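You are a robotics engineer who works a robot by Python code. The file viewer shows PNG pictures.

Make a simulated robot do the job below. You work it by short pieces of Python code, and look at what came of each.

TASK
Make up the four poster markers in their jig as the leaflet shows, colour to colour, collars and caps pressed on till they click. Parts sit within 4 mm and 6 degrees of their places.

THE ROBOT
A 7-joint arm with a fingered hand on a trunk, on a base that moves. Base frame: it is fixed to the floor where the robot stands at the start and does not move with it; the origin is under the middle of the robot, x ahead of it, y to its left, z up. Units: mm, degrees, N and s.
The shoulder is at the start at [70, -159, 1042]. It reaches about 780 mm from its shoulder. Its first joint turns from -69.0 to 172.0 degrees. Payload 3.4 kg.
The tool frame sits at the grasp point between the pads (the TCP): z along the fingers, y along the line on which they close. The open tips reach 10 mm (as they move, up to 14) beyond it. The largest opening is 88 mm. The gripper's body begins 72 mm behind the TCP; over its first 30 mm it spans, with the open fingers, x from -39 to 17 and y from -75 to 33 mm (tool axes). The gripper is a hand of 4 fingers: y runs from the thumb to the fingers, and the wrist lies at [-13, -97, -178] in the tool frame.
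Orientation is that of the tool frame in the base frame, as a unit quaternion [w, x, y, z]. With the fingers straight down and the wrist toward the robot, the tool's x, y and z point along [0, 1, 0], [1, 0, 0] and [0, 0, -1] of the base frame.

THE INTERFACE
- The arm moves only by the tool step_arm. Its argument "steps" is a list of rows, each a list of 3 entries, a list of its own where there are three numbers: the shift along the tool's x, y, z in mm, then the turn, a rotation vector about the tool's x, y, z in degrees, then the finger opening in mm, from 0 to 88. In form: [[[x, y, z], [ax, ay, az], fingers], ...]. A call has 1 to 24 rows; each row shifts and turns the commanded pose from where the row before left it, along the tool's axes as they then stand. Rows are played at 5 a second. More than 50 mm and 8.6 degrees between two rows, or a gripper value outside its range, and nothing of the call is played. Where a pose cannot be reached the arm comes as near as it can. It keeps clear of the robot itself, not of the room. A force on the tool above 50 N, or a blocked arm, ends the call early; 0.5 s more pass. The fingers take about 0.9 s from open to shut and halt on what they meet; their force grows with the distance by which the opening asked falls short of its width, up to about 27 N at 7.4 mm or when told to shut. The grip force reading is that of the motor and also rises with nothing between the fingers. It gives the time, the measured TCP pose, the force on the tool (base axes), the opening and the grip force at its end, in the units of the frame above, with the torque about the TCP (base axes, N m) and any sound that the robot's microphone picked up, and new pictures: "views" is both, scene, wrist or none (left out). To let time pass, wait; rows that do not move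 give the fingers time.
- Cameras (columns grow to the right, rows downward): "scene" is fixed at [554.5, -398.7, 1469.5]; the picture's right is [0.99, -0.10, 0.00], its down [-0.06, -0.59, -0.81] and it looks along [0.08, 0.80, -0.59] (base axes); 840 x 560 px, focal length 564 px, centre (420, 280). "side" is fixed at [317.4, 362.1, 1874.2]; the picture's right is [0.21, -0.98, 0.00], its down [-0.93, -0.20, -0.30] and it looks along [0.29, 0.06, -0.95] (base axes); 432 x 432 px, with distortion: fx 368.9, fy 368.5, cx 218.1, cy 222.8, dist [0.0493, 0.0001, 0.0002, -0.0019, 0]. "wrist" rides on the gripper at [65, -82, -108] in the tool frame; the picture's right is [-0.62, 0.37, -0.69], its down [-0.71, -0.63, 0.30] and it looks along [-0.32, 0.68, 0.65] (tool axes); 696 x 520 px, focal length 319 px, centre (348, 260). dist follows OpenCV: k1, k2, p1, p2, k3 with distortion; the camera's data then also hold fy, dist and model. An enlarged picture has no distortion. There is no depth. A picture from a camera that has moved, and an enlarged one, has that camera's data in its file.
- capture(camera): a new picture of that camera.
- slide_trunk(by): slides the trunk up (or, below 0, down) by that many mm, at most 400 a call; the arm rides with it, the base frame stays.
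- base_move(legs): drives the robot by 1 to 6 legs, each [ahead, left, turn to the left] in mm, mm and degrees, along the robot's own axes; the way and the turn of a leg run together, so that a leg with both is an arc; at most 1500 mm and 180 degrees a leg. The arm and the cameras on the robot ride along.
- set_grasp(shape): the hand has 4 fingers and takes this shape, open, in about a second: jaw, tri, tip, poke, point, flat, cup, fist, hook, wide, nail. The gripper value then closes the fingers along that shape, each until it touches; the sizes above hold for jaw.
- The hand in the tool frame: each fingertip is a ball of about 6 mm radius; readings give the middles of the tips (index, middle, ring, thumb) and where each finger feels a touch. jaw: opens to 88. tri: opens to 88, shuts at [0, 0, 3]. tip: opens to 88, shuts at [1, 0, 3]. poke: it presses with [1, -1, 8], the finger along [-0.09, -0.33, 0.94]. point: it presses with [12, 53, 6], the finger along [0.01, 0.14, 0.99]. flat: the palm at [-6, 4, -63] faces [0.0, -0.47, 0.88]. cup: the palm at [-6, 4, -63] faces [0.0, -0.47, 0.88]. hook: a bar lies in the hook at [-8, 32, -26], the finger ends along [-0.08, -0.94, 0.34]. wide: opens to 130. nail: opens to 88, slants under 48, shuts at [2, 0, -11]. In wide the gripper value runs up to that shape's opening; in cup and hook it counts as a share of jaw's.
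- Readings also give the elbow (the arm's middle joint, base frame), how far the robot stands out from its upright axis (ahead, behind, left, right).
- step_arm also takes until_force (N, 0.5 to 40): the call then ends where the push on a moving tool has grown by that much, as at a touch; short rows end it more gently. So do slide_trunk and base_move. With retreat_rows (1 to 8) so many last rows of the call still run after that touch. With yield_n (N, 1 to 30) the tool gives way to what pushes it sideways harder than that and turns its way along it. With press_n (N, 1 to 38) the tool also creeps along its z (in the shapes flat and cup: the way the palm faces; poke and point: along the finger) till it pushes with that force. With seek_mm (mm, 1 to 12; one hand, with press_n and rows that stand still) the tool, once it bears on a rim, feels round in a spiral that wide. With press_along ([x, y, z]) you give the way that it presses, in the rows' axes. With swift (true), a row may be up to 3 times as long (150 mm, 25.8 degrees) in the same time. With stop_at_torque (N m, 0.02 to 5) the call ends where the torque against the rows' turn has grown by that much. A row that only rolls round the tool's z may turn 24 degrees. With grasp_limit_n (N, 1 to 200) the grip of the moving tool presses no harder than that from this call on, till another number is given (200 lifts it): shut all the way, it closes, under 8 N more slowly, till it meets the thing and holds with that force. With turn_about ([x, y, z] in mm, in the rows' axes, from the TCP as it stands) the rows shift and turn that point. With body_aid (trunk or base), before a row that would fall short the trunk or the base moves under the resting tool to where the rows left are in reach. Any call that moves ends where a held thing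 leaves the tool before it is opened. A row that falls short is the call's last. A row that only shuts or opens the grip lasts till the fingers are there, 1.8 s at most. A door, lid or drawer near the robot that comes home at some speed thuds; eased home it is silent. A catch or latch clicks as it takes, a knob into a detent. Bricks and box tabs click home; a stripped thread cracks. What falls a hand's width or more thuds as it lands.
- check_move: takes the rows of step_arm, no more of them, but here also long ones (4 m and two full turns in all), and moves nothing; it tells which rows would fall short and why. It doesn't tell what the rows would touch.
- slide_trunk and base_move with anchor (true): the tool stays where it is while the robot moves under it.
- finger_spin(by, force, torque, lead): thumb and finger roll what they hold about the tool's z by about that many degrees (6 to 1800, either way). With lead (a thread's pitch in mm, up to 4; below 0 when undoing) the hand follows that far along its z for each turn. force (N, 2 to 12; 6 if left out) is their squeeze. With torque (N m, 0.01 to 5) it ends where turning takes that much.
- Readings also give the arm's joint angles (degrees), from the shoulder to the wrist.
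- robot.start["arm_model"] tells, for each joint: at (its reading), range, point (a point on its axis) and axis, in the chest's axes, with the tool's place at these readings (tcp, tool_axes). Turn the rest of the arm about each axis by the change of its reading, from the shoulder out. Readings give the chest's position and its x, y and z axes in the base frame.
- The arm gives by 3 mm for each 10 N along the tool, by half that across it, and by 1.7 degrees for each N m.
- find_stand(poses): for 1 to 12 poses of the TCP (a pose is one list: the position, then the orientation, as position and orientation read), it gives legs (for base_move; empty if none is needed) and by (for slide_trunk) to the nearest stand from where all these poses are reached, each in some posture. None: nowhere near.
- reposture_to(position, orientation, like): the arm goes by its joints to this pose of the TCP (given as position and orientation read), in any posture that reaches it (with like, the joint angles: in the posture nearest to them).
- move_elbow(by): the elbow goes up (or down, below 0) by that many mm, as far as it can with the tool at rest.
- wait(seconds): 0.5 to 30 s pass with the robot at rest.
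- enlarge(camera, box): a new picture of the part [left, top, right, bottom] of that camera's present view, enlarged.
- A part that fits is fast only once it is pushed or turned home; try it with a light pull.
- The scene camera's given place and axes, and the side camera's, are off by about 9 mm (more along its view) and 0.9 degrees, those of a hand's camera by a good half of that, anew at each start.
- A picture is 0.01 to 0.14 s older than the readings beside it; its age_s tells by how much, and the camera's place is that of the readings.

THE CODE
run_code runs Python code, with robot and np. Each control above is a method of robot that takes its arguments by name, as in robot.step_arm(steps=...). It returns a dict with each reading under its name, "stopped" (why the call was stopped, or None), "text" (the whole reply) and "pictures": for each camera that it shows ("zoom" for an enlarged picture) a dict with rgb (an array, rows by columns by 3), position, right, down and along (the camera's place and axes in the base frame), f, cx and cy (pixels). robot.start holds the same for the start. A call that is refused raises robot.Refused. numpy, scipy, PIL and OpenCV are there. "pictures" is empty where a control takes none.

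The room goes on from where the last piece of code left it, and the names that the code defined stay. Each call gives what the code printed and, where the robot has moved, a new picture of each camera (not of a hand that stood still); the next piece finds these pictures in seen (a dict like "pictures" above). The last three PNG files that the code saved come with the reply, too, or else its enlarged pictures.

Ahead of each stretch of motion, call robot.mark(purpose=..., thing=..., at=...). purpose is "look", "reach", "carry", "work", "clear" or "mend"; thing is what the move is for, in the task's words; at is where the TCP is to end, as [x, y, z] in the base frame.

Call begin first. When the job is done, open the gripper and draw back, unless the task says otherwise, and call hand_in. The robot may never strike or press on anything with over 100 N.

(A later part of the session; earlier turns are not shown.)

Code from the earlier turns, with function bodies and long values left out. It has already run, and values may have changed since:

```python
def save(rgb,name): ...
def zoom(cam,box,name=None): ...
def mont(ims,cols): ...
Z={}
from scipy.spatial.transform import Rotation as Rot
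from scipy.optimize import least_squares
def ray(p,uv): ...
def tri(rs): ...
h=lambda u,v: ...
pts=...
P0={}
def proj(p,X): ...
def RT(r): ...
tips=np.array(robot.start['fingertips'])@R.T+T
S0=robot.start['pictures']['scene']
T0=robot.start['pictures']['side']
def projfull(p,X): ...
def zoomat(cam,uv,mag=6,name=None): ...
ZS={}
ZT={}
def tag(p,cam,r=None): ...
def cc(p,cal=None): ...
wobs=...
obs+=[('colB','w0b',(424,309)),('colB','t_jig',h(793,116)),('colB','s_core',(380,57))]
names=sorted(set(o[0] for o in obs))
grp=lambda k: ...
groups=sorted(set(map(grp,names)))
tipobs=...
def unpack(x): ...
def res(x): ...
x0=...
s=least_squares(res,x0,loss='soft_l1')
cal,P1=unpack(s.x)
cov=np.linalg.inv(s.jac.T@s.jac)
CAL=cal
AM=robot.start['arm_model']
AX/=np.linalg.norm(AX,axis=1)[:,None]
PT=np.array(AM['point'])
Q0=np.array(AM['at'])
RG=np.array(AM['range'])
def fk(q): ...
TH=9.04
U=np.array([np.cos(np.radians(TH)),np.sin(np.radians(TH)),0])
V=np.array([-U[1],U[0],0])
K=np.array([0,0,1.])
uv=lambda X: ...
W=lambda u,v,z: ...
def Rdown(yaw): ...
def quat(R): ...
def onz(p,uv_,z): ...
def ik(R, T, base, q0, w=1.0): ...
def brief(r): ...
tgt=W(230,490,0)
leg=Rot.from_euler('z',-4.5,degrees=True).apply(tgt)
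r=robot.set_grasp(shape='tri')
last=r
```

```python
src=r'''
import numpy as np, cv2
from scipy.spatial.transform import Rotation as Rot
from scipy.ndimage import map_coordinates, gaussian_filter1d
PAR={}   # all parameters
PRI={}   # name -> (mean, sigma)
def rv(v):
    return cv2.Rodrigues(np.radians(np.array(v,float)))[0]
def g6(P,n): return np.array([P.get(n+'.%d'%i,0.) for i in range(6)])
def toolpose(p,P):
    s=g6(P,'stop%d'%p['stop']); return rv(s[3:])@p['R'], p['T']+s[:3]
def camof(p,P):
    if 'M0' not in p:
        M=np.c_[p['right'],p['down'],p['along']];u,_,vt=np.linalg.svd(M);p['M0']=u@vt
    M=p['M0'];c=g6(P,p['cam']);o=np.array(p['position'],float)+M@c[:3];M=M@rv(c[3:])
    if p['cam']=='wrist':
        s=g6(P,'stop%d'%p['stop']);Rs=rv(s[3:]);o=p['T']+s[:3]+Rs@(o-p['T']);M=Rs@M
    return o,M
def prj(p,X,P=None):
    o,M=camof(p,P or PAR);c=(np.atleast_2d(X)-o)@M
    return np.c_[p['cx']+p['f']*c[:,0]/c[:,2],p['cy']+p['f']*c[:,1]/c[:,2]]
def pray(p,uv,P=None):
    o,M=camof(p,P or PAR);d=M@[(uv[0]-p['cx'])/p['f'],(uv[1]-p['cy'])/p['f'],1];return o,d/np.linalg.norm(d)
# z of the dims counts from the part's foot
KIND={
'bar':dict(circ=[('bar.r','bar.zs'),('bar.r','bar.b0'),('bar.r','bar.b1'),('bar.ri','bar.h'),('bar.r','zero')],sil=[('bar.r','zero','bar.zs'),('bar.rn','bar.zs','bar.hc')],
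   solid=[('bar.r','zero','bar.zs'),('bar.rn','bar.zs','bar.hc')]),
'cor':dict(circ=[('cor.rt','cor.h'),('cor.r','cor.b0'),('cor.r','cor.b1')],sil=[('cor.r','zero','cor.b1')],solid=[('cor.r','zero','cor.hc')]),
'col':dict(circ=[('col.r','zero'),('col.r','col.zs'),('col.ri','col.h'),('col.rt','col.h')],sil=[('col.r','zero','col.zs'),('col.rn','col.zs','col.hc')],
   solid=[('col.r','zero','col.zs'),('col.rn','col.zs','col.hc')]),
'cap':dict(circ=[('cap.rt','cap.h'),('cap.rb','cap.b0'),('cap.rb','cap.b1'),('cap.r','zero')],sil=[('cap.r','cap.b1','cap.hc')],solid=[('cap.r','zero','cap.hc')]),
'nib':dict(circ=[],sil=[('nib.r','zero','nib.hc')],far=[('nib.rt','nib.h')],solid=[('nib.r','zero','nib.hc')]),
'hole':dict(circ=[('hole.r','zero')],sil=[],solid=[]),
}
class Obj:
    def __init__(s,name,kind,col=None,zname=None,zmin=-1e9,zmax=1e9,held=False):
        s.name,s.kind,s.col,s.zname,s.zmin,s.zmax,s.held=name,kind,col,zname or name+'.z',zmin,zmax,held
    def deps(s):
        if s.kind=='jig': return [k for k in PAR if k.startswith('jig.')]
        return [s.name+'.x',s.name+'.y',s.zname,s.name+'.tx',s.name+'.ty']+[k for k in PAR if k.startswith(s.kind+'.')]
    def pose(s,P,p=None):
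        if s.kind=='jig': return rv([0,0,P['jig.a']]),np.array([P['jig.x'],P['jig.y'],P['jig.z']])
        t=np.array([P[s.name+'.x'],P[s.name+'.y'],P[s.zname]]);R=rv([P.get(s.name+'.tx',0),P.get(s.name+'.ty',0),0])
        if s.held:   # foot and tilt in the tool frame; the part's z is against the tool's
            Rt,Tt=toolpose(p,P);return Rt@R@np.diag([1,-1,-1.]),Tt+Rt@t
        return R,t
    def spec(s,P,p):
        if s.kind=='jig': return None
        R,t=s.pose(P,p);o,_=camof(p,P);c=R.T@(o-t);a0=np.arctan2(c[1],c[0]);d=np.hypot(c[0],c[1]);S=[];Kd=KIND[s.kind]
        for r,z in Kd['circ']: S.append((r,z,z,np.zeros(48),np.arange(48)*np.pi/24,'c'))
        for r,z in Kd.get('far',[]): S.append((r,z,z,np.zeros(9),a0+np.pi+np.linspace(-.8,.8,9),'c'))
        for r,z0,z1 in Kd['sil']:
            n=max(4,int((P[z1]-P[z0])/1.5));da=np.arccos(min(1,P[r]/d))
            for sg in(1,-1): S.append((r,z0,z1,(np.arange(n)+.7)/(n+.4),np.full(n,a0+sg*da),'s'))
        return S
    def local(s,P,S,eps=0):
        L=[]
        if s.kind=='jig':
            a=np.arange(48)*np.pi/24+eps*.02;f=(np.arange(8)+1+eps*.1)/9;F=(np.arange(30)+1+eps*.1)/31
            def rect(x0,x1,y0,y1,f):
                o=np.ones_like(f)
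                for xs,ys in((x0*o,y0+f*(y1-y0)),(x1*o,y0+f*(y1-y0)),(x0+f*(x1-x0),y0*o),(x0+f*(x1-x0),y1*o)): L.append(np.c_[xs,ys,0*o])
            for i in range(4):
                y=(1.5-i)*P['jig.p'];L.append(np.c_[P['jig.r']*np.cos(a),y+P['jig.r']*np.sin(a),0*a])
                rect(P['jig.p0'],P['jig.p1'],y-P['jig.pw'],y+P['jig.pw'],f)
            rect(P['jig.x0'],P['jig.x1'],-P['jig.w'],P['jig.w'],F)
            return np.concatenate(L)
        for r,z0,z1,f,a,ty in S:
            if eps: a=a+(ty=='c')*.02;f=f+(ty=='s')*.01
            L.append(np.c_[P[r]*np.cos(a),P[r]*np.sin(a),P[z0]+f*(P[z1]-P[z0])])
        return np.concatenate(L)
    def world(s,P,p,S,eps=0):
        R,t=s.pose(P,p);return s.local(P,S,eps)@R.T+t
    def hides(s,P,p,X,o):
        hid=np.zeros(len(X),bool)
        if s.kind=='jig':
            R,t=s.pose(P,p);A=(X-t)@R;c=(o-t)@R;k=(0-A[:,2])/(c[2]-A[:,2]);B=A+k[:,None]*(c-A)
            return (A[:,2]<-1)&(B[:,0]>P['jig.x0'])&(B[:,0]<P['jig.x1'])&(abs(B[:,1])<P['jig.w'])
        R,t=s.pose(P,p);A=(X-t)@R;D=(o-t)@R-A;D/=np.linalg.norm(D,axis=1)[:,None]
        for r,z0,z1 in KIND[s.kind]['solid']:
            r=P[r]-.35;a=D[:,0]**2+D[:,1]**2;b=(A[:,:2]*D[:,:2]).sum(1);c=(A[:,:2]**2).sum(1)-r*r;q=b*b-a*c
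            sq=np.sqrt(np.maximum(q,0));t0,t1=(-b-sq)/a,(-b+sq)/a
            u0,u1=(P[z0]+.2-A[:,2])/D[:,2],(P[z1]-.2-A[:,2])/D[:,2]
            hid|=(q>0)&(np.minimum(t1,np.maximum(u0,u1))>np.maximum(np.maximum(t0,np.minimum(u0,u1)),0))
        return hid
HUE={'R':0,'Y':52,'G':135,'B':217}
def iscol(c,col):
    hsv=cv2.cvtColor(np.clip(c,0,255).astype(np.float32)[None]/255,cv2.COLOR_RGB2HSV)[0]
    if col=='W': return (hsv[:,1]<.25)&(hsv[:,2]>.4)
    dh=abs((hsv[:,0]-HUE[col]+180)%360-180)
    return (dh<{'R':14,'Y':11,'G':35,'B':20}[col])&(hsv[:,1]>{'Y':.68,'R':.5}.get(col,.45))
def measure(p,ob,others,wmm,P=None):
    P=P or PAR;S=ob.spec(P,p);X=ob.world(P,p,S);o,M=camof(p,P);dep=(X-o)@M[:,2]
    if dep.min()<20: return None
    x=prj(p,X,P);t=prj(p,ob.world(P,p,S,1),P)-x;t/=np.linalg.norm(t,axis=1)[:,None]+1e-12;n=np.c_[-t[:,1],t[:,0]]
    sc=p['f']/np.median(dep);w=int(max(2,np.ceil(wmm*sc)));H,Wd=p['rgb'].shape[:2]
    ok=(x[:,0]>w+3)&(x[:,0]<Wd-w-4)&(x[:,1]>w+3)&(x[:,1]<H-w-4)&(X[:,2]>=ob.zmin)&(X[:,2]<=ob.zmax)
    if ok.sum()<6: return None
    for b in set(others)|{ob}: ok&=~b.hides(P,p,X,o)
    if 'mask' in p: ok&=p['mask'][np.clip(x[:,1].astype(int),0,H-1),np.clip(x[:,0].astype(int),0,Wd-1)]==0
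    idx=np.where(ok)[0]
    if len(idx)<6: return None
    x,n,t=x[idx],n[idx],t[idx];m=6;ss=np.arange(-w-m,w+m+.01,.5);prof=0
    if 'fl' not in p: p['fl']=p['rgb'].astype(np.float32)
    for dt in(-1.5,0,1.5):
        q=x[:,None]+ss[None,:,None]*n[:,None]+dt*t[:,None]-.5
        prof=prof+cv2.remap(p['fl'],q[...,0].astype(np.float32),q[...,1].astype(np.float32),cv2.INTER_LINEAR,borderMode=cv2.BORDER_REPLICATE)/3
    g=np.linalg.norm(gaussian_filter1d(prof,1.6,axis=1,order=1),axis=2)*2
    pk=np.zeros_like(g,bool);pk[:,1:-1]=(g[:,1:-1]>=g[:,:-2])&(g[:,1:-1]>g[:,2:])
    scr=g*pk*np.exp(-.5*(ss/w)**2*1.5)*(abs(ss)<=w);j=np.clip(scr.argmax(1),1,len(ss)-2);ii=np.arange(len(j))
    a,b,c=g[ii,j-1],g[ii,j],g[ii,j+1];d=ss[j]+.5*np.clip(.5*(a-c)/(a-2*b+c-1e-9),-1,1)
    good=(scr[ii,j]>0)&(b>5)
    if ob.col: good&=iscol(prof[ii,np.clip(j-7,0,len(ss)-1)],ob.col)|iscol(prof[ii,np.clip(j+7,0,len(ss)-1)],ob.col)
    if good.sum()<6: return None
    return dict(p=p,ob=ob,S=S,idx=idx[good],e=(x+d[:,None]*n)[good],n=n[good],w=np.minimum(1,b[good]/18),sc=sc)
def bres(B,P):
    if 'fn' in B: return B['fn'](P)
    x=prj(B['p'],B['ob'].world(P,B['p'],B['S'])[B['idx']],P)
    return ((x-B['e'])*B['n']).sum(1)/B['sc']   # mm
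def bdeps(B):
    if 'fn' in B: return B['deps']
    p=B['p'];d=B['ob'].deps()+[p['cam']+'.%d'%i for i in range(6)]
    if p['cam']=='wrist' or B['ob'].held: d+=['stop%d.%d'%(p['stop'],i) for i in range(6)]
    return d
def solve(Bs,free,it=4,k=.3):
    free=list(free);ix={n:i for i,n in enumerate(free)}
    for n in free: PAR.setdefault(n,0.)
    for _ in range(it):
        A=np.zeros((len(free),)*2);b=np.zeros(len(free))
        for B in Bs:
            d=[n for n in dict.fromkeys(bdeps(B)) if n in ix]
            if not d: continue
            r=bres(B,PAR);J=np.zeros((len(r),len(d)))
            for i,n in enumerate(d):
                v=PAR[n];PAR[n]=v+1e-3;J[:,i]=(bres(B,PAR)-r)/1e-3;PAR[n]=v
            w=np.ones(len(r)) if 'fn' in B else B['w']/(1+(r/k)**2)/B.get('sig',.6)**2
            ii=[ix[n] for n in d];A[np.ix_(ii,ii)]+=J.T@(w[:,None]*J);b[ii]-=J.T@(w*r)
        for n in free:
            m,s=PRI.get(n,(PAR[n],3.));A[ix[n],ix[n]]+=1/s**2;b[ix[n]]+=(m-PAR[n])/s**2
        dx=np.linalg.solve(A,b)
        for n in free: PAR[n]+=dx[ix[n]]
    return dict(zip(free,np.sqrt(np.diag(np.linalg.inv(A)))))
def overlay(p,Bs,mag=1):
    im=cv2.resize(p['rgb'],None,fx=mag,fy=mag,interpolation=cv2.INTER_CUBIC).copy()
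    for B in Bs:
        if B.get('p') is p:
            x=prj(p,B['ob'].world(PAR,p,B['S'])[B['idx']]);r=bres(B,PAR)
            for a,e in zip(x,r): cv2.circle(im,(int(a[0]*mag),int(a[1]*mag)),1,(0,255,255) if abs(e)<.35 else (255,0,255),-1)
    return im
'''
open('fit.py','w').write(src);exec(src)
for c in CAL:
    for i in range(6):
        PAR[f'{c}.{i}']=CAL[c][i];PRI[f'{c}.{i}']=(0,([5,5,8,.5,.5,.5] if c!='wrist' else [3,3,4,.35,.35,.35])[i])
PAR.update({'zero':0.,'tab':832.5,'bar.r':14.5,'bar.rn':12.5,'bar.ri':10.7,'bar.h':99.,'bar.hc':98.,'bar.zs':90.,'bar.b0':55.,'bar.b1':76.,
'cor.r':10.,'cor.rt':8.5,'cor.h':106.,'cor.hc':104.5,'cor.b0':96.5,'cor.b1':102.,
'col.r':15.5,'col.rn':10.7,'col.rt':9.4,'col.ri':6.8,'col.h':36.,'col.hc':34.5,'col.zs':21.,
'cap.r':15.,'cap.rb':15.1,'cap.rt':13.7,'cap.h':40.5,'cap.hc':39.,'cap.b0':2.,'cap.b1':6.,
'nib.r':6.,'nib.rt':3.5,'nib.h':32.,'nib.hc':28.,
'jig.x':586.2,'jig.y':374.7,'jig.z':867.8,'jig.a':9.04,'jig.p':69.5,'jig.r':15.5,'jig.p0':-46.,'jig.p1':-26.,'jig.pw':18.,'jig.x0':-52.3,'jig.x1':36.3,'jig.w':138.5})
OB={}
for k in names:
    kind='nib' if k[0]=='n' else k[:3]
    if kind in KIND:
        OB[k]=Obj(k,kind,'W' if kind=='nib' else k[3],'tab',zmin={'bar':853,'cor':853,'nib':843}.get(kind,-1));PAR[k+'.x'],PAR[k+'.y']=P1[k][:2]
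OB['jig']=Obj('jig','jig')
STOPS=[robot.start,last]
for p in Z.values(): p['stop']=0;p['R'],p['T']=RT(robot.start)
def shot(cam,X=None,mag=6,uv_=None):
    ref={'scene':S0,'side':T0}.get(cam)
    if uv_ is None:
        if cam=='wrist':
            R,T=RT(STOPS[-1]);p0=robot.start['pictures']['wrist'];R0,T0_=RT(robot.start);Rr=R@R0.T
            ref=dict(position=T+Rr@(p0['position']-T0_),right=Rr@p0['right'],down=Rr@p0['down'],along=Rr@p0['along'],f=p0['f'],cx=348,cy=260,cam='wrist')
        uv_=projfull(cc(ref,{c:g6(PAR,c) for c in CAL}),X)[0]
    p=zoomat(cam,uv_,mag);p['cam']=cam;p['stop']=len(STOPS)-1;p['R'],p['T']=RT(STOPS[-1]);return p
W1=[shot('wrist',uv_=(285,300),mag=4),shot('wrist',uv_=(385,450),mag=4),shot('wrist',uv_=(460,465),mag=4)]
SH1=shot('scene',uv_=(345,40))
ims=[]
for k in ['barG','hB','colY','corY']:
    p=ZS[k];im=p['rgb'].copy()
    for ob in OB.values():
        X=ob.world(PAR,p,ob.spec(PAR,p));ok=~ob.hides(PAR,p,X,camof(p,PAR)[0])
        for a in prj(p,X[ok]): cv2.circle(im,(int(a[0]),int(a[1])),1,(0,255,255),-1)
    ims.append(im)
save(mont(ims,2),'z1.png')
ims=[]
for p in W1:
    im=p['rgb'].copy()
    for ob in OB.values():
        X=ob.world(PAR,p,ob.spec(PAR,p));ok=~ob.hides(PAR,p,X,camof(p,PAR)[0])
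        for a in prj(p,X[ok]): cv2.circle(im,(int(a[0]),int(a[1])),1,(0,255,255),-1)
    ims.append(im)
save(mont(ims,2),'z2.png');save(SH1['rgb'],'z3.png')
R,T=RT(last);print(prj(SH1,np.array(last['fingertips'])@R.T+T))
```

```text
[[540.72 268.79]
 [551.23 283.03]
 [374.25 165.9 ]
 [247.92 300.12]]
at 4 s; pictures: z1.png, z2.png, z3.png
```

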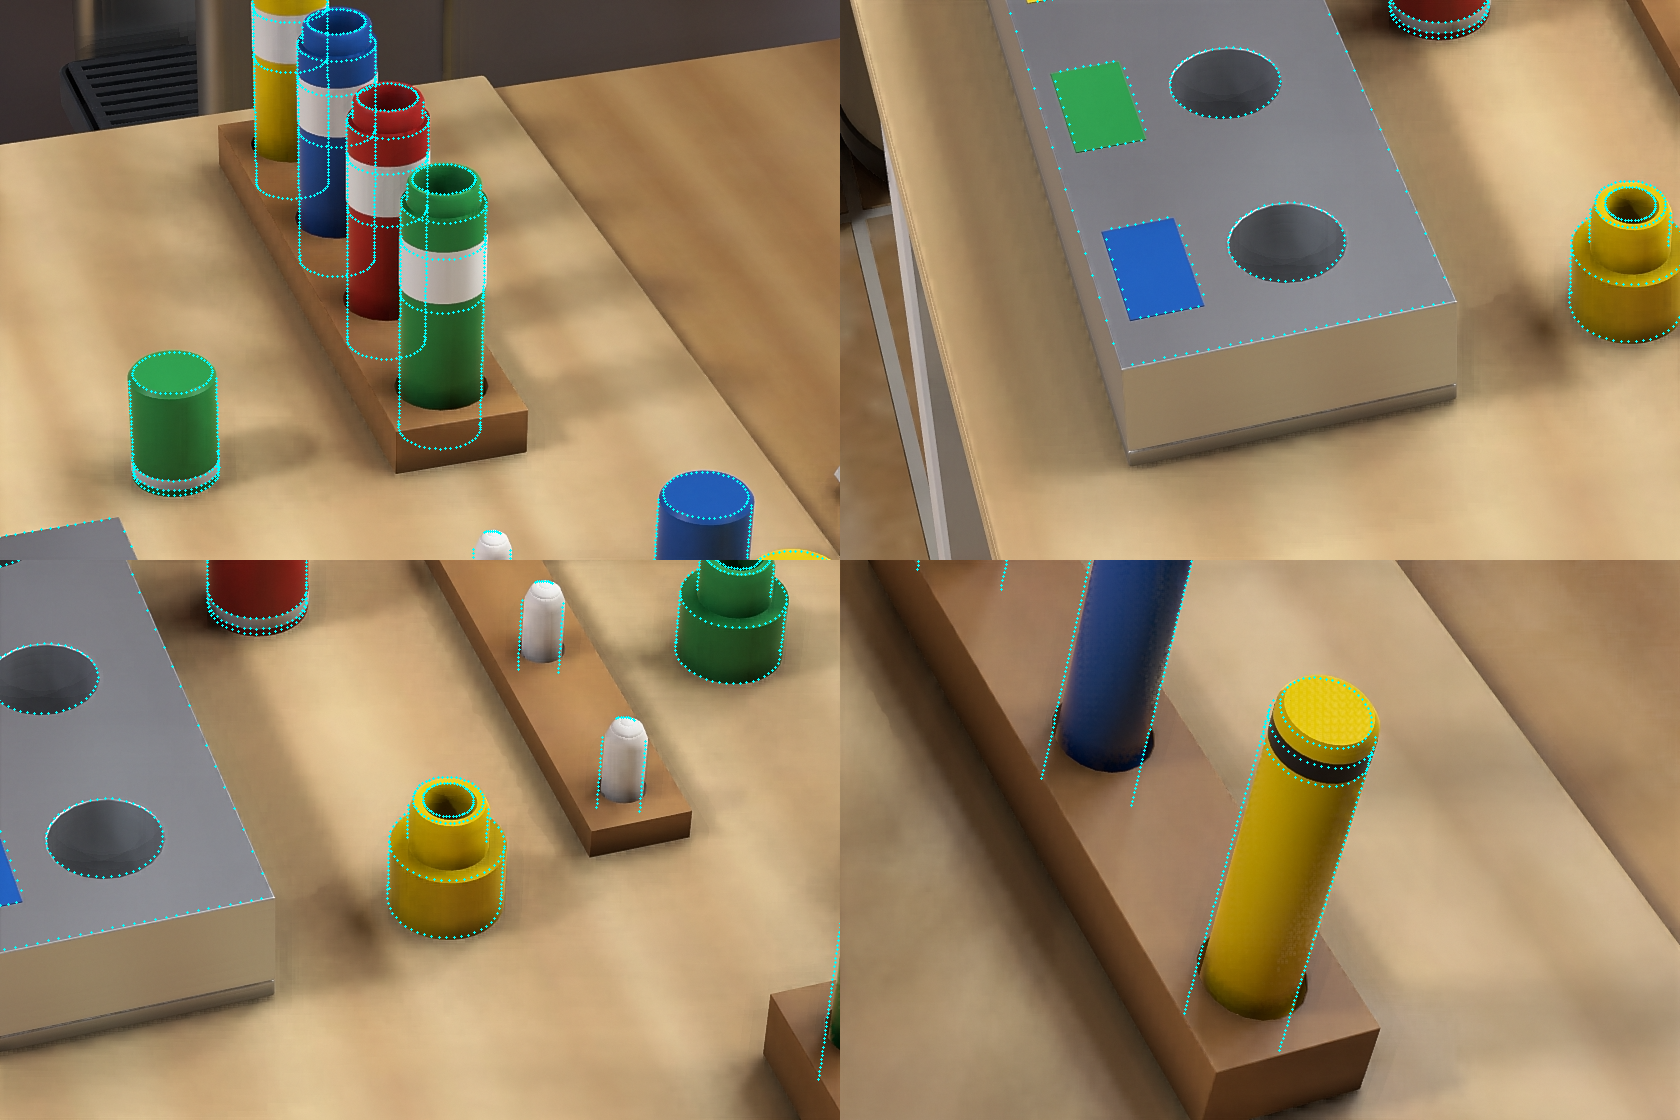

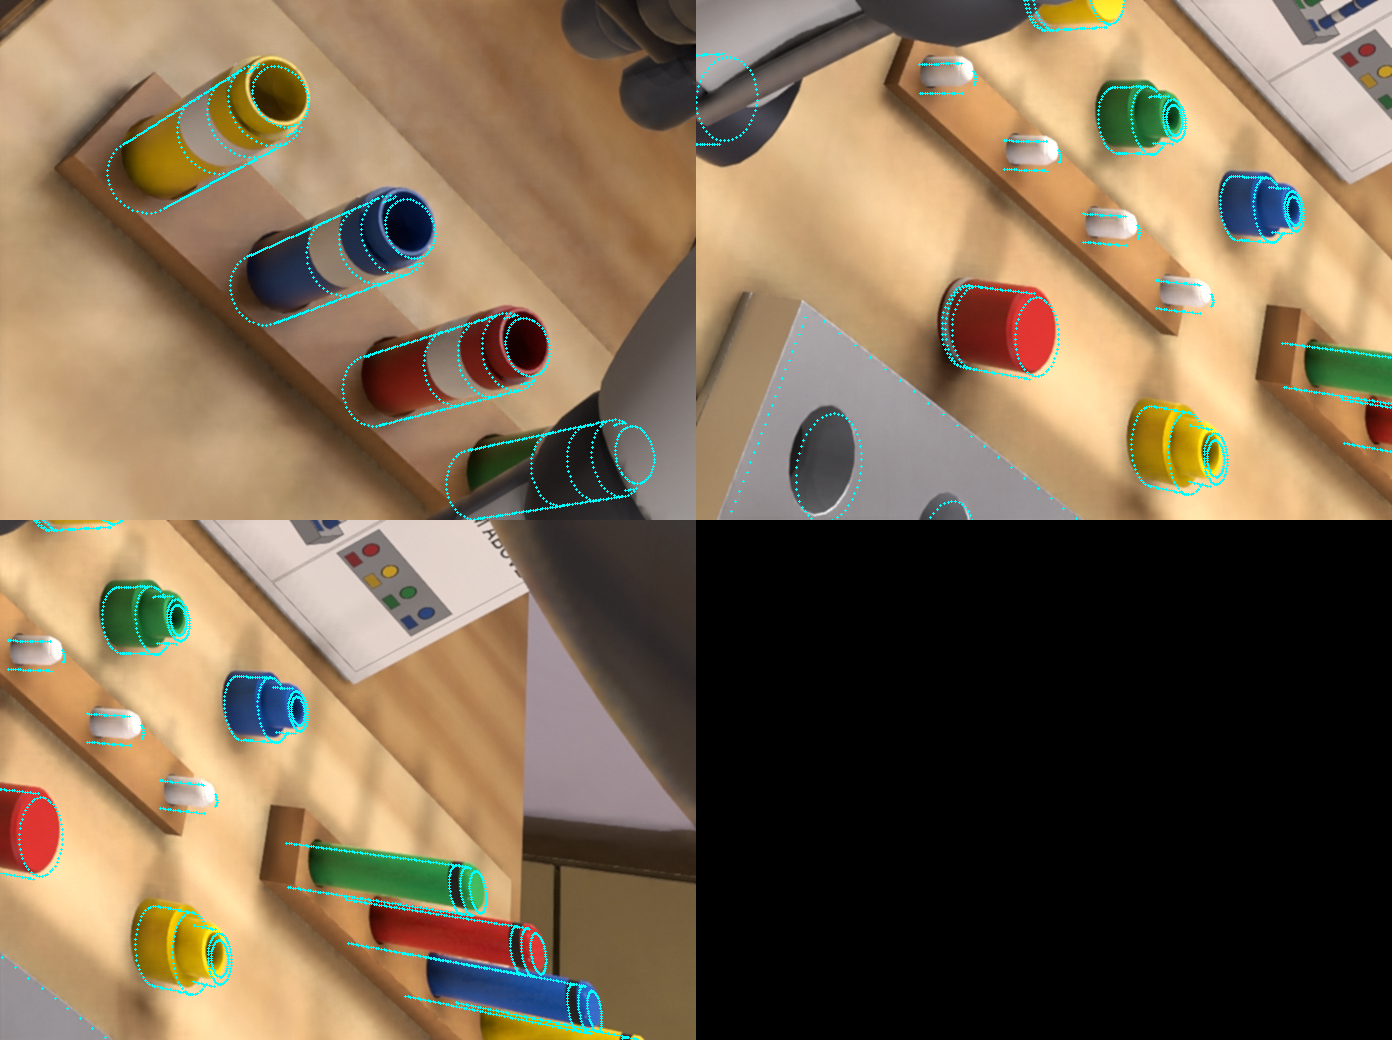

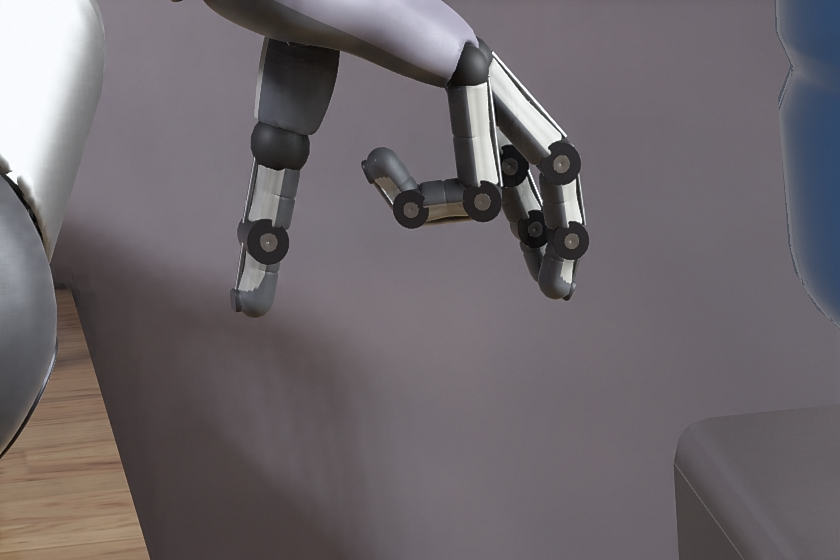

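```python
TIPB=[]
def tipblock(p,i,uv_,sig_mm=.7):
    tl=np.array(STOPS[p['stop']]['fingertips'][i])
    def fn(P):
        R,T=toolpose(p,P);X=R@tl+T;o,M=camof(p,P)
        return (prj(p,X,P)[0]-uv_)*((X-o)@M[:,2])/p['f']/sig_mm
    return dict(fn=fn,deps=[p['cam']+'.%d'%j for j in range(6)]+['stop%d.%d'%(p['stop'],j) for j in range(6)])
TIPB=[tipblock(SH1,3,(256,300)),tipblock(SH1,1,(556,282)),tipblock(SH1,2,(383,165)),tipblock(Z['s_hand'],3,(198,478)),tipblock(Z['s_hand'],2,(620,487)),
      tipblock(Z['w_hand'],0,(350,105)),tipblock(Z['w_hand'],1,(378,139)),tipblock(Z['w_hand'],2,(413,171))]
def stoppri(i):
    for j in range(6): PRI[f'stop{i}.{j}']=(0,.6 if j<3 else .1)
    return [f'stop{i}.{j}' for j in range(6)]
PAR.update({'bar.b0':56.5,'bar.b1':79.,'bar.zs':91.,'cor.r':9.3})
PAIRS=[]
for k in ZS:
    o=OB.get(k,OB['jig'])
    if k in('hY','hG'): continue
    PAIRS+=[(ZS[k],o),(ZT[k],o)]
PAIRS+=[(Z['w0a'],OB[k]) for k in ['jig']]+[(Z['w0b'],OB[k]) for k in ['capR','capB','capY','colG','colY','colB','corG','corR','n1','n2','n3','n4']]
PW1=[(W1[0],OB[k]) for k in ['barY','barB','barR']]+[(W1[1],OB[k]) for k in ['jig','capR','colY','colG','colB','n2','n3','n4']]+[(W1[2],OB[k]) for k in ['corG','corR']]
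ALL=list(OB.values())
def meas(pairs,w,others=None): return [b for b in (measure(p,o,ALL if others is None else others,w) for p,o in pairs) if b]
camp=[f'{c}.{i}' for c in CAL for i in range(6)]
dims=[k for k in PAR if k.split('.')[0] in('bar','cor','col','cap','nib','jig') and not k.endswith('.hc')]
posp=[k+a for k in OB if k!='jig' for a in('.x','.y')]
st=stoppri(0)+stoppri(1)
solve(meas(PW1,4),st[6:],k=1.5);solve(meas(PW1,2),st[6:],k=.7)
import time;t0=time.time()
for w,k in((2,.8),(1.4,.5),(1.,.3),(.8,.25)):
    for n in('bar','cor','col','cap'): PAR[n+'.hc']=PAR[n+'.h']-1.5
    Bs=meas(PAIRS+PW1,w);sd=solve(Bs+TIPB,camp+dims+posp+st+['tab'],it=3,k=k)
    print(w,np.median(np.abs(np.concatenate([bres(b,PAR) for b in Bs]))),time.time()-t0)
print({k:round(PAR[k],2) for k in dims+['tab']});print({k:(round(PAR[k],2),round(sd[k],2)) for k in camp+st})
print([bres(b,PAR) for b in TIPB])
for k in OB:
    if k!='jig': print(k,uv(OB[k].pose(PAR)[1]),round(sd[k+'.x'],2))
save(mont([overlay(ZS[k],Bs) for k in ['barG','hB','colY','corY']],2),'z1.png')
save(mont([overlay(p,Bs) for p in W1+[Z['w0b']]],2),'z2.png')
```

```text
2 0.15851840125803307 2.726255416870117
1.4 0.1206642436930605 5.079360246658325
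1.0 0.10800923337852313 7.187437057495117
0.8 0.10082215391145738 9.040117740631104
{'bar.r': np.float64(14.93), 'bar.rn': np.float64(12.94), 'bar.ri': np.float64(11.03), 'bar.h': np.float64(100.24), 'bar.zs': np.float64(92.07), 'bar.b0': np.float64(59.68), 'bar.b1': np.float64(79.97), 'cor.r': np.float64(9.61), 'cor.rt': np.float64(8.5), 'cor.h': np.float64(107.89), 'cor.b0': np.float64(97.9), 'cor.b1': np.float64(103.51), 'col.r': np.float64(15.82), 'col.rn': np.float64(10.77), 'col.rt': np.float64(9.77), 'col.ri': np.float64(7.13), 'col.h': np.float64(35.89), 'col.zs': np.float64(20.74), 'cap.r': np.float64(15.29), 'cap.rb': np.float64(15.47), 'cap.rt': np.float64(14.01), 'cap.h': np.float64(41.91), 'cap.b0': np.float64(2.72), 'cap.b1': np.float64(6.97), 'nib.r': np.float64(6.0), 'nib.rt': np.float64(4.31), 'nib.h': np.float64(32.24), 'jig.x': np.float64(584.3), 'jig.y': np.float64(375.12), 'jig.z': np.float64(865.02), 'jig.a': np.float64(9.13), 'jig.p': np.float64(70.01), 'jig.r': np.float64(15.52), 'jig.p0': np.float64(-46.98), 'jig.p1': np.float64(-27.07), 'jig.pw': np.float64(17.93), 'jig.x0': np.float64(-53.04), 'jig.x1': np.float64(36.89), 'jig.w': np.float64(139.66), 'tab': np.float64(829.42)}
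{'scene.0': (np.float64(1.61), np.float64(1.09)), 'scene.1': (np.float64(-1.44), np.float64(0.6)), 'scene.2': (np.float64(-5.0), np.float64(1.1)), 'scene.3': (np.float64(-0.6), np.float64(0.02)), 'scene.4': (np.float64(-0.73), np.float64(0.06)), 'scene.5': (np.float64(1.07), np.float64(0.04)), 'side.0': (np.float64(-1.11), np.float64(0.83)), 'side.1': (np.float64(1.48), np.float64(0.82)), 'side.2': (np.float64(3.29), np.float64(0.98)), 'side.3': (np.float64(0.2), np.float64(0.04)), 'side.4': (np.float64(-0.3), np.float64(0.04)), 'side.5': (np.float64(-0.09), np.float64(0.06)), 'wrist.0': (np.float64(6.46), np.float64(0.42)), 'wrist.1': (np.float64(2.88), np.float64(0.4)), 'wrist.2': (np.float64(-2.53), np.float64(0.4)), 'wrist.3': (np.float64(-0.19), np.float64(0.08)), 'wrist.4': (np.float64(0.26), np.float64(0.07)), 'wrist.5': (np.float64(0.26), np.float64(0.08)), 'stop0.0': (np.float64(-0.02), np.float64(0.49)), 'stop0.1': (np.float64(-0.11), np.float64(0.49)), 'stop0.2': (np.float64(-0.16), np.float64(0.44)), 'stop0.3': (np.float64(-0.02), np.float64(0.07)), 'stop0.4': (np.float64(-0.06), np.float64(0.07)), 'stop0.5': (np.float64(-0.0), np.float64(0.07)), 'stop1.0': (np.float64(0.01), np.float64(0.52)), 'stop1.1': (np.float64(0.11), np.float64(0.51)), 'stop1.2': (np.float64(0.15), np.float64(0.44)), 'stop1.3': (np.float64(0.03), np.float64(0.07)), 'stop1.4': (np.float64(0.03), np.float64(0.07)), 'stop1.5': (np.float64(-0.01), np.float64(0.07))}
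[array([-0.62, -0.18]), array([0.44, 0.16]), array([-1.09,  0.36]), array([-0.72, -1.41]), array([ 2.87, -0.09]), array([-0.5 ,  1.43]), array([0.  , 0.96]), array([ 0.62, -0.65])]
barB [807.31 623.93 829.42] 0.55
barG [807.46 493.92 829.42] 0.48
barR [807.44 559.01 829.42] 0.51
barY [807.17 688.94 829.42] 0.59
capB [857.41 367.01 829.42] 0.49
capG [709.27 493.08 829.42] 0.45
capR [716.58 302.62 829.42] 0.43
capY [867.15 315.85 829.42] 0.5
colB [859.64 127.4  829.42] 0.56
colG [846.16 240.93 829.42] 0.5
colR [ 634.95 -115.46  829.42] 0.68
colY [729.03 161.53 829.42] 0.48
corB [808.23 -66.12 829.42] 0.67
corG [808.2   63.88 829.42] 0.57
corR [808.26  -1.1  829.42] 0.61
corY [ 808.42 -130.94  829.42] 0.72
n1 [787.74 376.18 829.42] 0.46
n2 [787.85 311.41 829.42] 0.46
n3 [787.96 246.34 829.42] 0.47
n4 [788.07 181.37 829.42] 0.5
at 4 s; pictures: z1.png, z2.png
```

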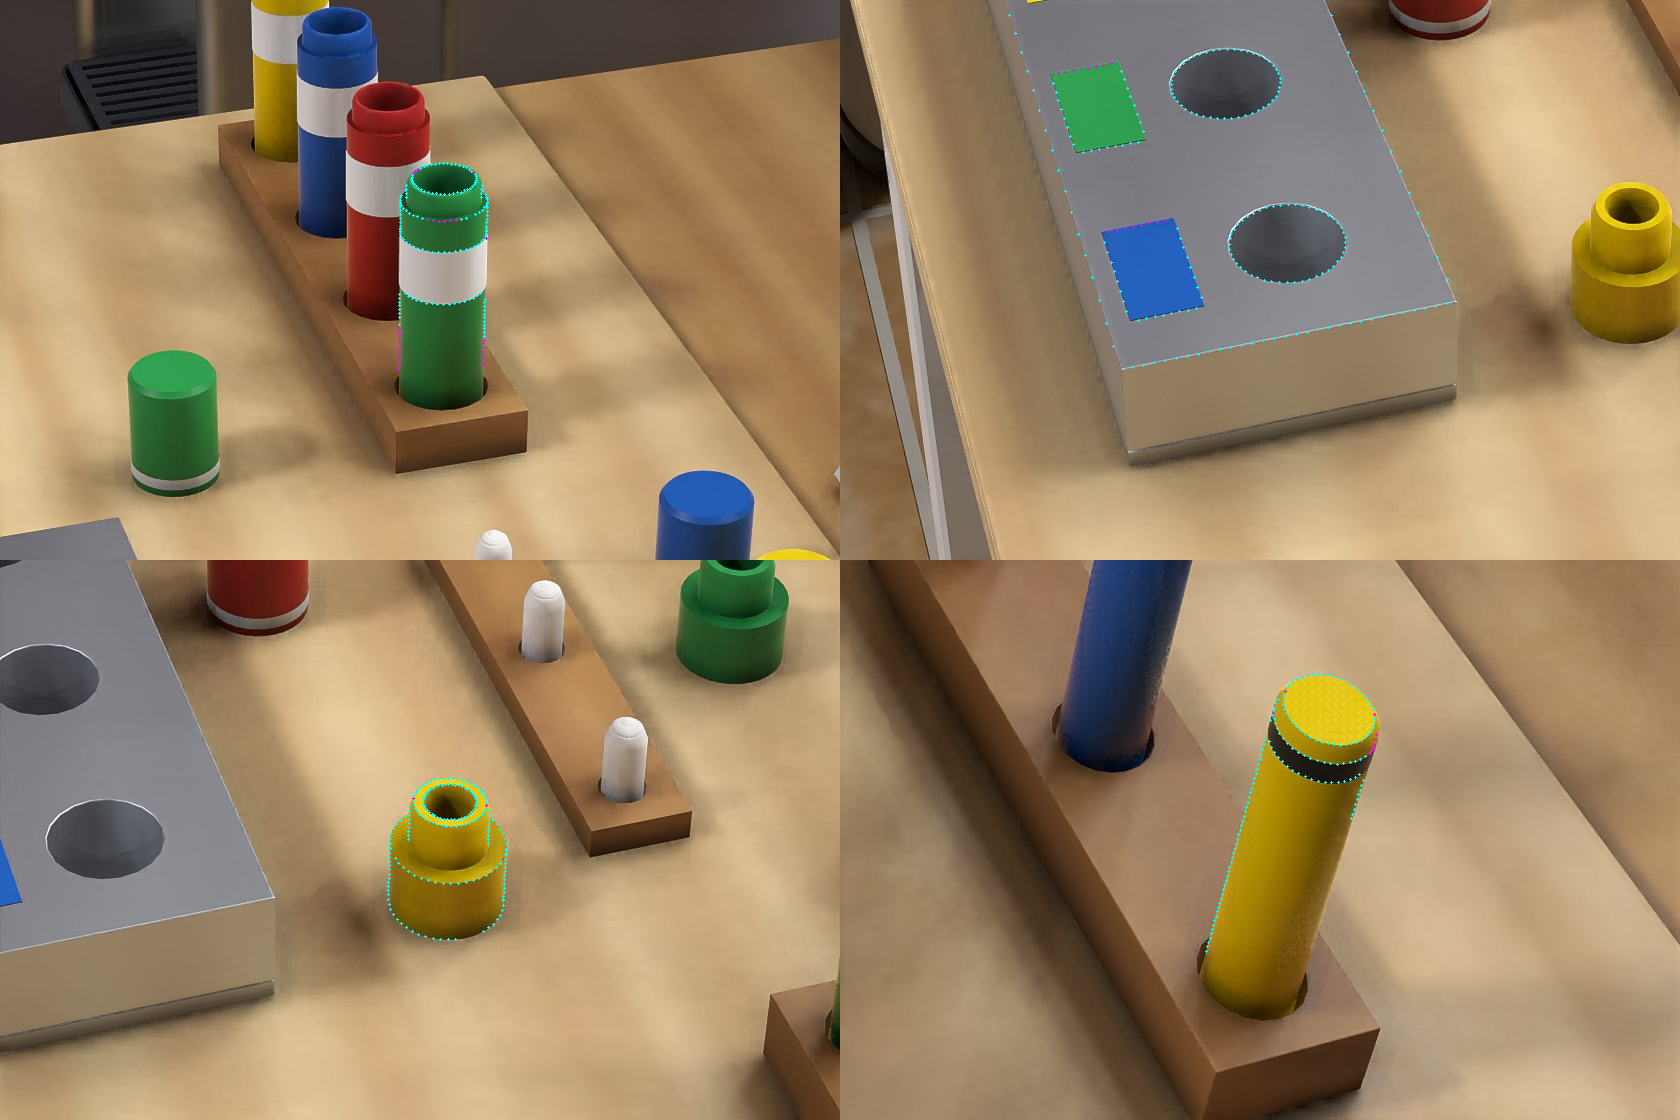

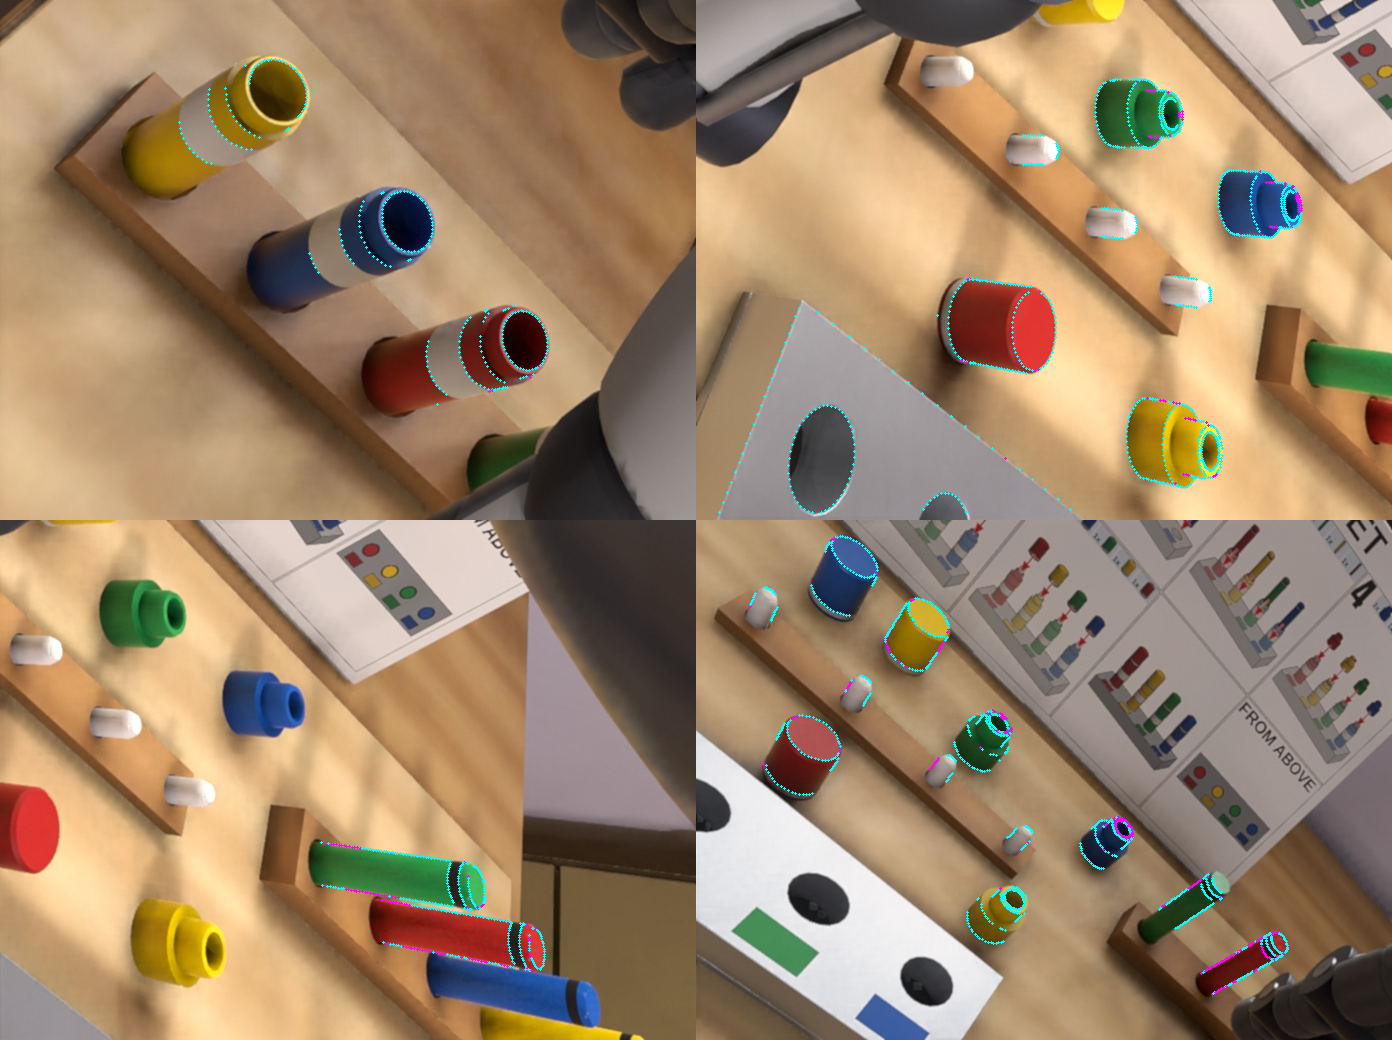

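```python
src2=r'''
def Rat(yaw): return Rdown(yaw)
CMD={}
def setcmd(r,gap=None):
    CMD['R'],CMD['T']=RT(r)
    if gap is not None: CMD['g']=gap
def plan(wps,vmax=220,acc=450,vend=0,wmax=38):
    """wps: dicts p (base xyz), R, g (gap), r (corner radius), v (speed limit on the leg that ends here)"""
    Pp=[CMD['T']]+[np.array(w['p'],float) for w in wps];Rs=[CMD['R']];G=[CMD['g']]
    for w in wps: Rs.append(w.get('R',Rs[-1]));G.append(w.get('g',G[-1]))
    n=len(wps);seg=[np.linalg.norm(Pp[i+1]-Pp[i]) for i in range(n)]
    pts=[];par=[]
    def line(i,a,b):
        for f in np.linspace(a,b,40): pts.append(Pp[i]+f*(Pp[i+1]-Pp[i]));par.append(i+f)
    a=0
    for i in range(n):
        rr=wps[i].get('r',0) if i<n-1 else 0
        if rr>0:
            b=max(a,1-min(rr,seg[i])/max(seg[i],1e-6));a2=min(rr/max(seg[i+1],1e-6),.5);line(i,a,b)
            A=Pp[i]+b*(Pp[i+1]-Pp[i]);C=Pp[i+1]+a2*(Pp[i+2]-Pp[i+1])
            for f in np.linspace(0,1,30): pts.append((1-f)**2*A+2*f*(1-f)*Pp[i+1]+f*f*C);par.append(i+b+f*(1-b+a2))
            a=a2
        else: line(i,a,1);a=0
    pts=np.array(pts);par=np.array(par)
    ang=[np.degrees(Rot.from_matrix(Rs[i].T@Rs[i+1]).magnitude()) for i in range(n)]
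    li=np.clip(((par[1:]+par[:-1])/2).astype(int),0,n-1)
    ds=np.maximum(np.linalg.norm(np.diff(pts,axis=0),axis=1),1e-6)
    vl=np.array([min(vmax,wps[i].get('v',vmax)) for i in li],float)
    da=np.diff(par)*np.array(ang)[li];ds=np.maximum(ds,da*vl/wmax)
    v=np.r_[12.,vl[:-1],max(12.,vend)]
    for i in range(1,len(v)): v[i]=min(v[i],np.sqrt(v[i-1]**2+2*acc*ds[i-1]))
    for i in range(len(v)-2,-1,-1): v[i]=min(v[i],np.sqrt(v[i+1]**2+2*acc*ds[i]))
    t=np.r_[0,np.cumsum(2*ds/(v[1:]+v[:-1]))];N=max(1,int(np.ceil(t[-1]/.2)))
    out=[]
    for tt in np.arange(1,N+1)*t[-1]/N:
        p=np.array([np.interp(tt,t,pts[:,j]) for j in range(3)]);s=np.interp(tt,t,par);i=min(int(s),n-1);f=s-i
        R=Rs[i]@Rot.from_rotvec(f*Rot.from_matrix(Rs[i].T@Rs[i+1]).as_rotvec()).as_matrix()
        out.append((p,R,G[i]+f*(G[i+1]-G[i])))
    return out
def torows(ps):
    R,T=CMD['R'],CMD['T'];rows=[]
    for p,Rn,g in ps:
        rows.append([[round(float(x),3) for x in R.T@(p-T)],[round(float(x),4) for x in np.degrees(Rot.from_matrix(R.T@Rn).as_rotvec())],round(float(g),1)]);R,T=Rn,p
    return rows
def play(ps,**kw):
    global last
    for i in range(0,len(ps),24):
        ch=ps[i:i+24];r=robot.step_arm(steps=torows(ch),views='none',**kw);last=r;STOPS.append(r);stoppri(len(STOPS)-1)
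        CMD['T'],CMD['R'],CMD['g']=ch[-1]
        R,T=RT(r);r['cmd']=(CMD['R'].copy(),CMD['T'].copy())
        print('t',r['time'],'stop',r['stopped'],'uvz',uv(T),'off',uv(T-CMD['T']),np.degrees(Rot.from_matrix(R@CMD['R'].T).as_rotvec()),'F',uv(np.array(r['ft_force'])),'gap',r['finger_gap'],'gf',r['gripper_force'],'q',np.array(r['joint angles']).round())
        ex={k:v for k,v in r.items() if k not in robot.start and k!='cmd'}
        if ex: print('   ',ex)
        if r['stopped'] or 'press_n' in kw or 'yield_n' in kw: setcmd(r)
        if r['stopped']: break
    return r
def go(wps,vmax=220,acc=450,**kw): return play(plan(wps,vmax,acc),**kw)
def grip(g,n=1,**kw): return play([(CMD['T'],CMD['R'],g)]*n,**kw)
def pos(k): return OB[k].pose(PAR)[1]
def hole(c):
    R,t=OB['jig'].pose(PAR);return t+R@[0,(1.5-'RYGB'.index(c))*PAR['jig.p'],0]
def atz(p,z): return np.array([p[0],p[1],z],float)
def L(p): return [round(float(x),1) for x in p]
'''
open('mv.py','w').write(src2);exec(src2)
src=src.replace('(b>5)','(b>3.5)').replace('j-7','j-9').replace('j+7','j+9');_P,_I=PAR,PRI
exec(src[src.index('def measure'):src.index('def bres')])
setcmd(last,88)
CMD['T']=(np.array([516.5,790.6,1169.8])+np.array([515.4,791.3,1170.2]))/2
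TAB=PAR['tab']
tgt=atz(pos('barR'),958)
ps=plan([dict(p=atz(tgt,1010),R=Rat(0),g=52,r=60),dict(p=tgt)])
print(len(ps));print(robot.check_move(steps=torows(ps))['text'])
robot.mark(purpose='reach',thing='red barrel',at=L(atz(tgt,TAB+80)))
r=play(ps);print(r['text'])
```

```text
10
every row is in reach
fingertips at the last pose, as now bent (base frame): [[757.0, 694.0, 957.0], [760.0, 681.0, 956.0], [707.0, 658.0, 1000.0], [660.0, 672.0, 958.0]]
t 7.4 stop None uvz [807.52 558.76 959.5 ] off [ 0.08 -0.25  1.5 ] [-0.09  0.07  0.04] F [-0.3   0.05 -0.1 ] gap 52.2 gf 0.1 q [ 116.   12.   72.   80.   83.   69. -109.]
    {"joints allow a turn about the tool's z of": [70.0, -40.0]}
time: 7.4
position: [709.7, 678.7, 959.5]
orientation: [0.0, 0.649, 0.761, -0.001]
ft_force: [-0.3, 0.0, -0.1]
wrist_torque: [0.01, 0.01, -0.03]
finger_gap: 52.2
gripper_force: 0.1
shape: tri
fingertips: [[6.8, 31.9, 3.5], [-8.5, 31.6, 2.8], [-20.4, -6.4, -46.0], [-0.2, -31.9, 2.7]]
joint angles: [116.3, 11.8, 72.1, 80.0, 82.6, 68.6, -108.7]
elbow: [502.9, 386.5, 1158.7]
joints allow a turn about the tool's z of: [70.0, -40.0]
trunk travel left (down, up): [-664.0, 176.0]
robot x, y, heading: [151.8, 517.3, 9.2]
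stands out: [638.0, 256.0, 262.0, 264.0]
chest position: [150.7, 518.0, 1041.8]
chest axes: [[0.9873, 0.159, -0.0009], [-0.159, 0.9873, 0.0005], [0.0009, -0.0004, 1.0]]
at 7 s; pictures: scene, wrist, side
```

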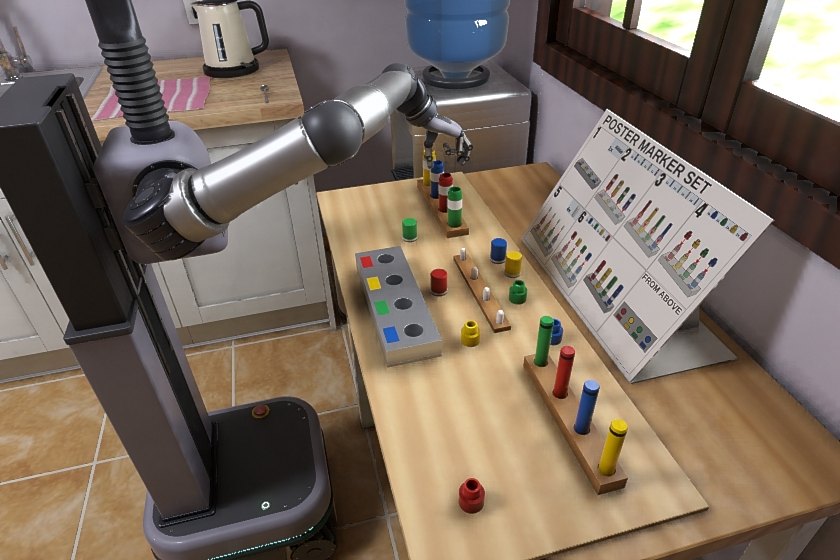

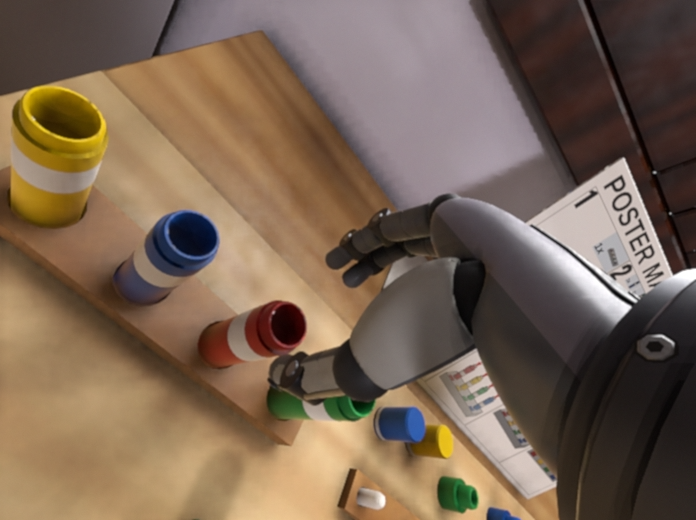

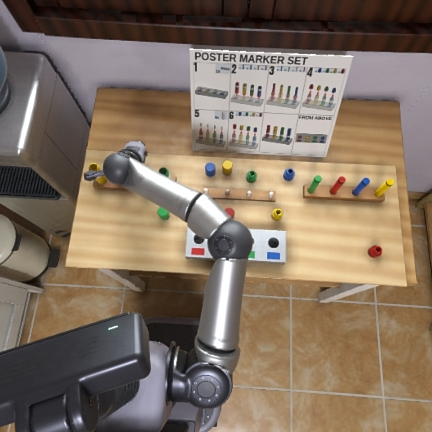

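```python
def cen(k,dz=None):
    o=OB[k];return pos(k)+[0,0,dz if dz is not None else PAR[o.kind+'.h']*(.65 if o.kind in('bar','cor') else .5)]
W2={k:shot('wrist',cen(k),m) for k,m in (('barY',3),('barB',4),('barR',4),('capB',5),('colG',5))}
PW2=[(W2[k],OB[k]) for k in W2]
SH2=shot('scene',CMD['T']);WH2=shot('wrist',uv_=(325,320),mag=3)
s2=stoppri(2)
Bs=meas(PW2,2.5);print([(b['ob'].name,len(b['idx']),round(np.median(abs(bres(b,PAR))),2)) for b in Bs])
solve(Bs,s2,k=1.);Bs=meas(PW2,1.2);solve(Bs,s2,k=.4);print(g6(PAR,'stop2'))
GP=PAIRS+PW1+PW2
def bundle(extra=[],ws=((1.,.3),(.8,.25))):
    st=[n for i in sorted({p['stop'] for p,o in GP if p['cam']=='wrist' or o.held}) for n in stoppri(i)]
    for w,k in ws:
        Bs=meas(GP,w);sd=solve(Bs+TIPB,camp+dims+posp+st+['tab']+extra,it=2,k=k)
    print('med',np.median(np.abs(np.concatenate([bres(b,PAR) for b in Bs]))))
    for c in list(CAL)+sorted({n[:-2] for n in st}): print(c,g6(PAR,c),g6(sd,c))
    return Bs,sd
Bs,sd=bundle()
print({k:float(round(PAR[k],2)) for k in dims+['tab']})
for k in OB:
    if k[:3]=='bar': print(k,uv(pos(k)),round(sd[k+'.x'],2))
save(mont([overlay(p,Bs) for p in list(W2.values())[:4]],2),'z1.png')
R,T=toolpose(SH2,PAR);tp=np.array(last['fingertips'])@R.T+T
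for p,n in((SH2,'z2.png'),(WH2,'z3.png')):
    im=p['rgb'].copy();o,M=camof(p,PAR)
    for X,a in zip(tp,prj(p,tp)): cv2.circle(im,(int(a[0]),int(a[1])),int(6*p['f']/((X-o)@M[:,2])),(0,255,255),1)
    save(im,n);print(prj(p,tp))
```

```text
[('barY', 139, np.float64(0.66)), ('barB', 68, np.float64(0.61)), ('barR', 103, np.float64(0.72)), ('capB', 85, np.float64(0.45)), ('colG', 179, np.float64(0.42))]
[ 0.4  -0.61  0.13  0.01 -0.   -0.04]
med 0.10055247806255457
scene [ 1.99 -1.6  -4.87 -0.6  -0.75  1.05] [1.04 0.54 1.05 0.02 0.05 0.04]
side [-1.32  1.3   3.29  0.19 -0.3  -0.13] [0.81 0.79 0.92 0.04 0.04 0.06]
wrist [ 6.47  2.93 -2.52 -0.18  0.26  0.25] [0.39 0.37 0.37 0.07 0.07 0.07]
stop0 [ 0.02 -0.02 -0.14 -0.01 -0.05  0.01] [0.48 0.48 0.39 0.06 0.07 0.06]
stop1 [-0.25  0.31  0.07  0.02  0.03  0.01] [0.43 0.42 0.38 0.06 0.06 0.06]
stop2 [ 0.21 -0.31  0.06  0.01 -0.01 -0.03] [0.39 0.38 0.39 0.06 0.08 0.06]
{'bar.r': 14.93, 'bar.rn': 12.97, 'bar.ri': 11.05, 'bar.h': 100.24, 'bar.zs': 92.09, 'bar.b0': 59.66, 'bar.b1': 79.95, 'cor.r': 9.61, 'cor.rt': 8.49, 'cor.h': 107.9, 'cor.b0': 97.92, 'cor.b1': 103.53, 'col.r': 15.82, 'col.rn': 10.8, 'col.rt': 9.77, 'col.ri': 7.14, 'col.h': 35.9, 'col.zs': 20.76, 'cap.r': 15.28, 'cap.rb': 15.5, 'cap.rt': 14.01, 'cap.h': 41.93, 'cap.b0': 2.74, 'cap.b1': 7.0, 'nib.r': 6.0, 'nib.rt': 4.3, 'nib.h': 32.26, 'jig.x': 584.27, 'jig.y': 375.32, 'jig.z': 864.96, 'jig.a': 9.16, 'jig.p': 70.02, 'jig.r': 15.52, 'jig.p0': -46.99, 'jig.p1': -27.07, 'jig.pw': 17.93, 'jig.x0': -53.04, 'jig.x1': 36.89, 'jig.w': 139.67, 'tab': 829.36}
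barB [807.12 624.25 829.36] 0.46
barG [807.34 494.22 829.36] 0.41
barR [807.27 559.33 829.36] 0.43
barY [806.95 689.22 829.36] 0.5
[[500.79 265.15]
 [513.58 281.33]
 [420.81 177.19]
 [333.17 295.03]]
[[389.71  89.23]
 [443.61 147.54]
 [667.41 312.97]
 [247.39 420.41]]
at 7 s; pictures: z1.png, z2.png, z3.png
```

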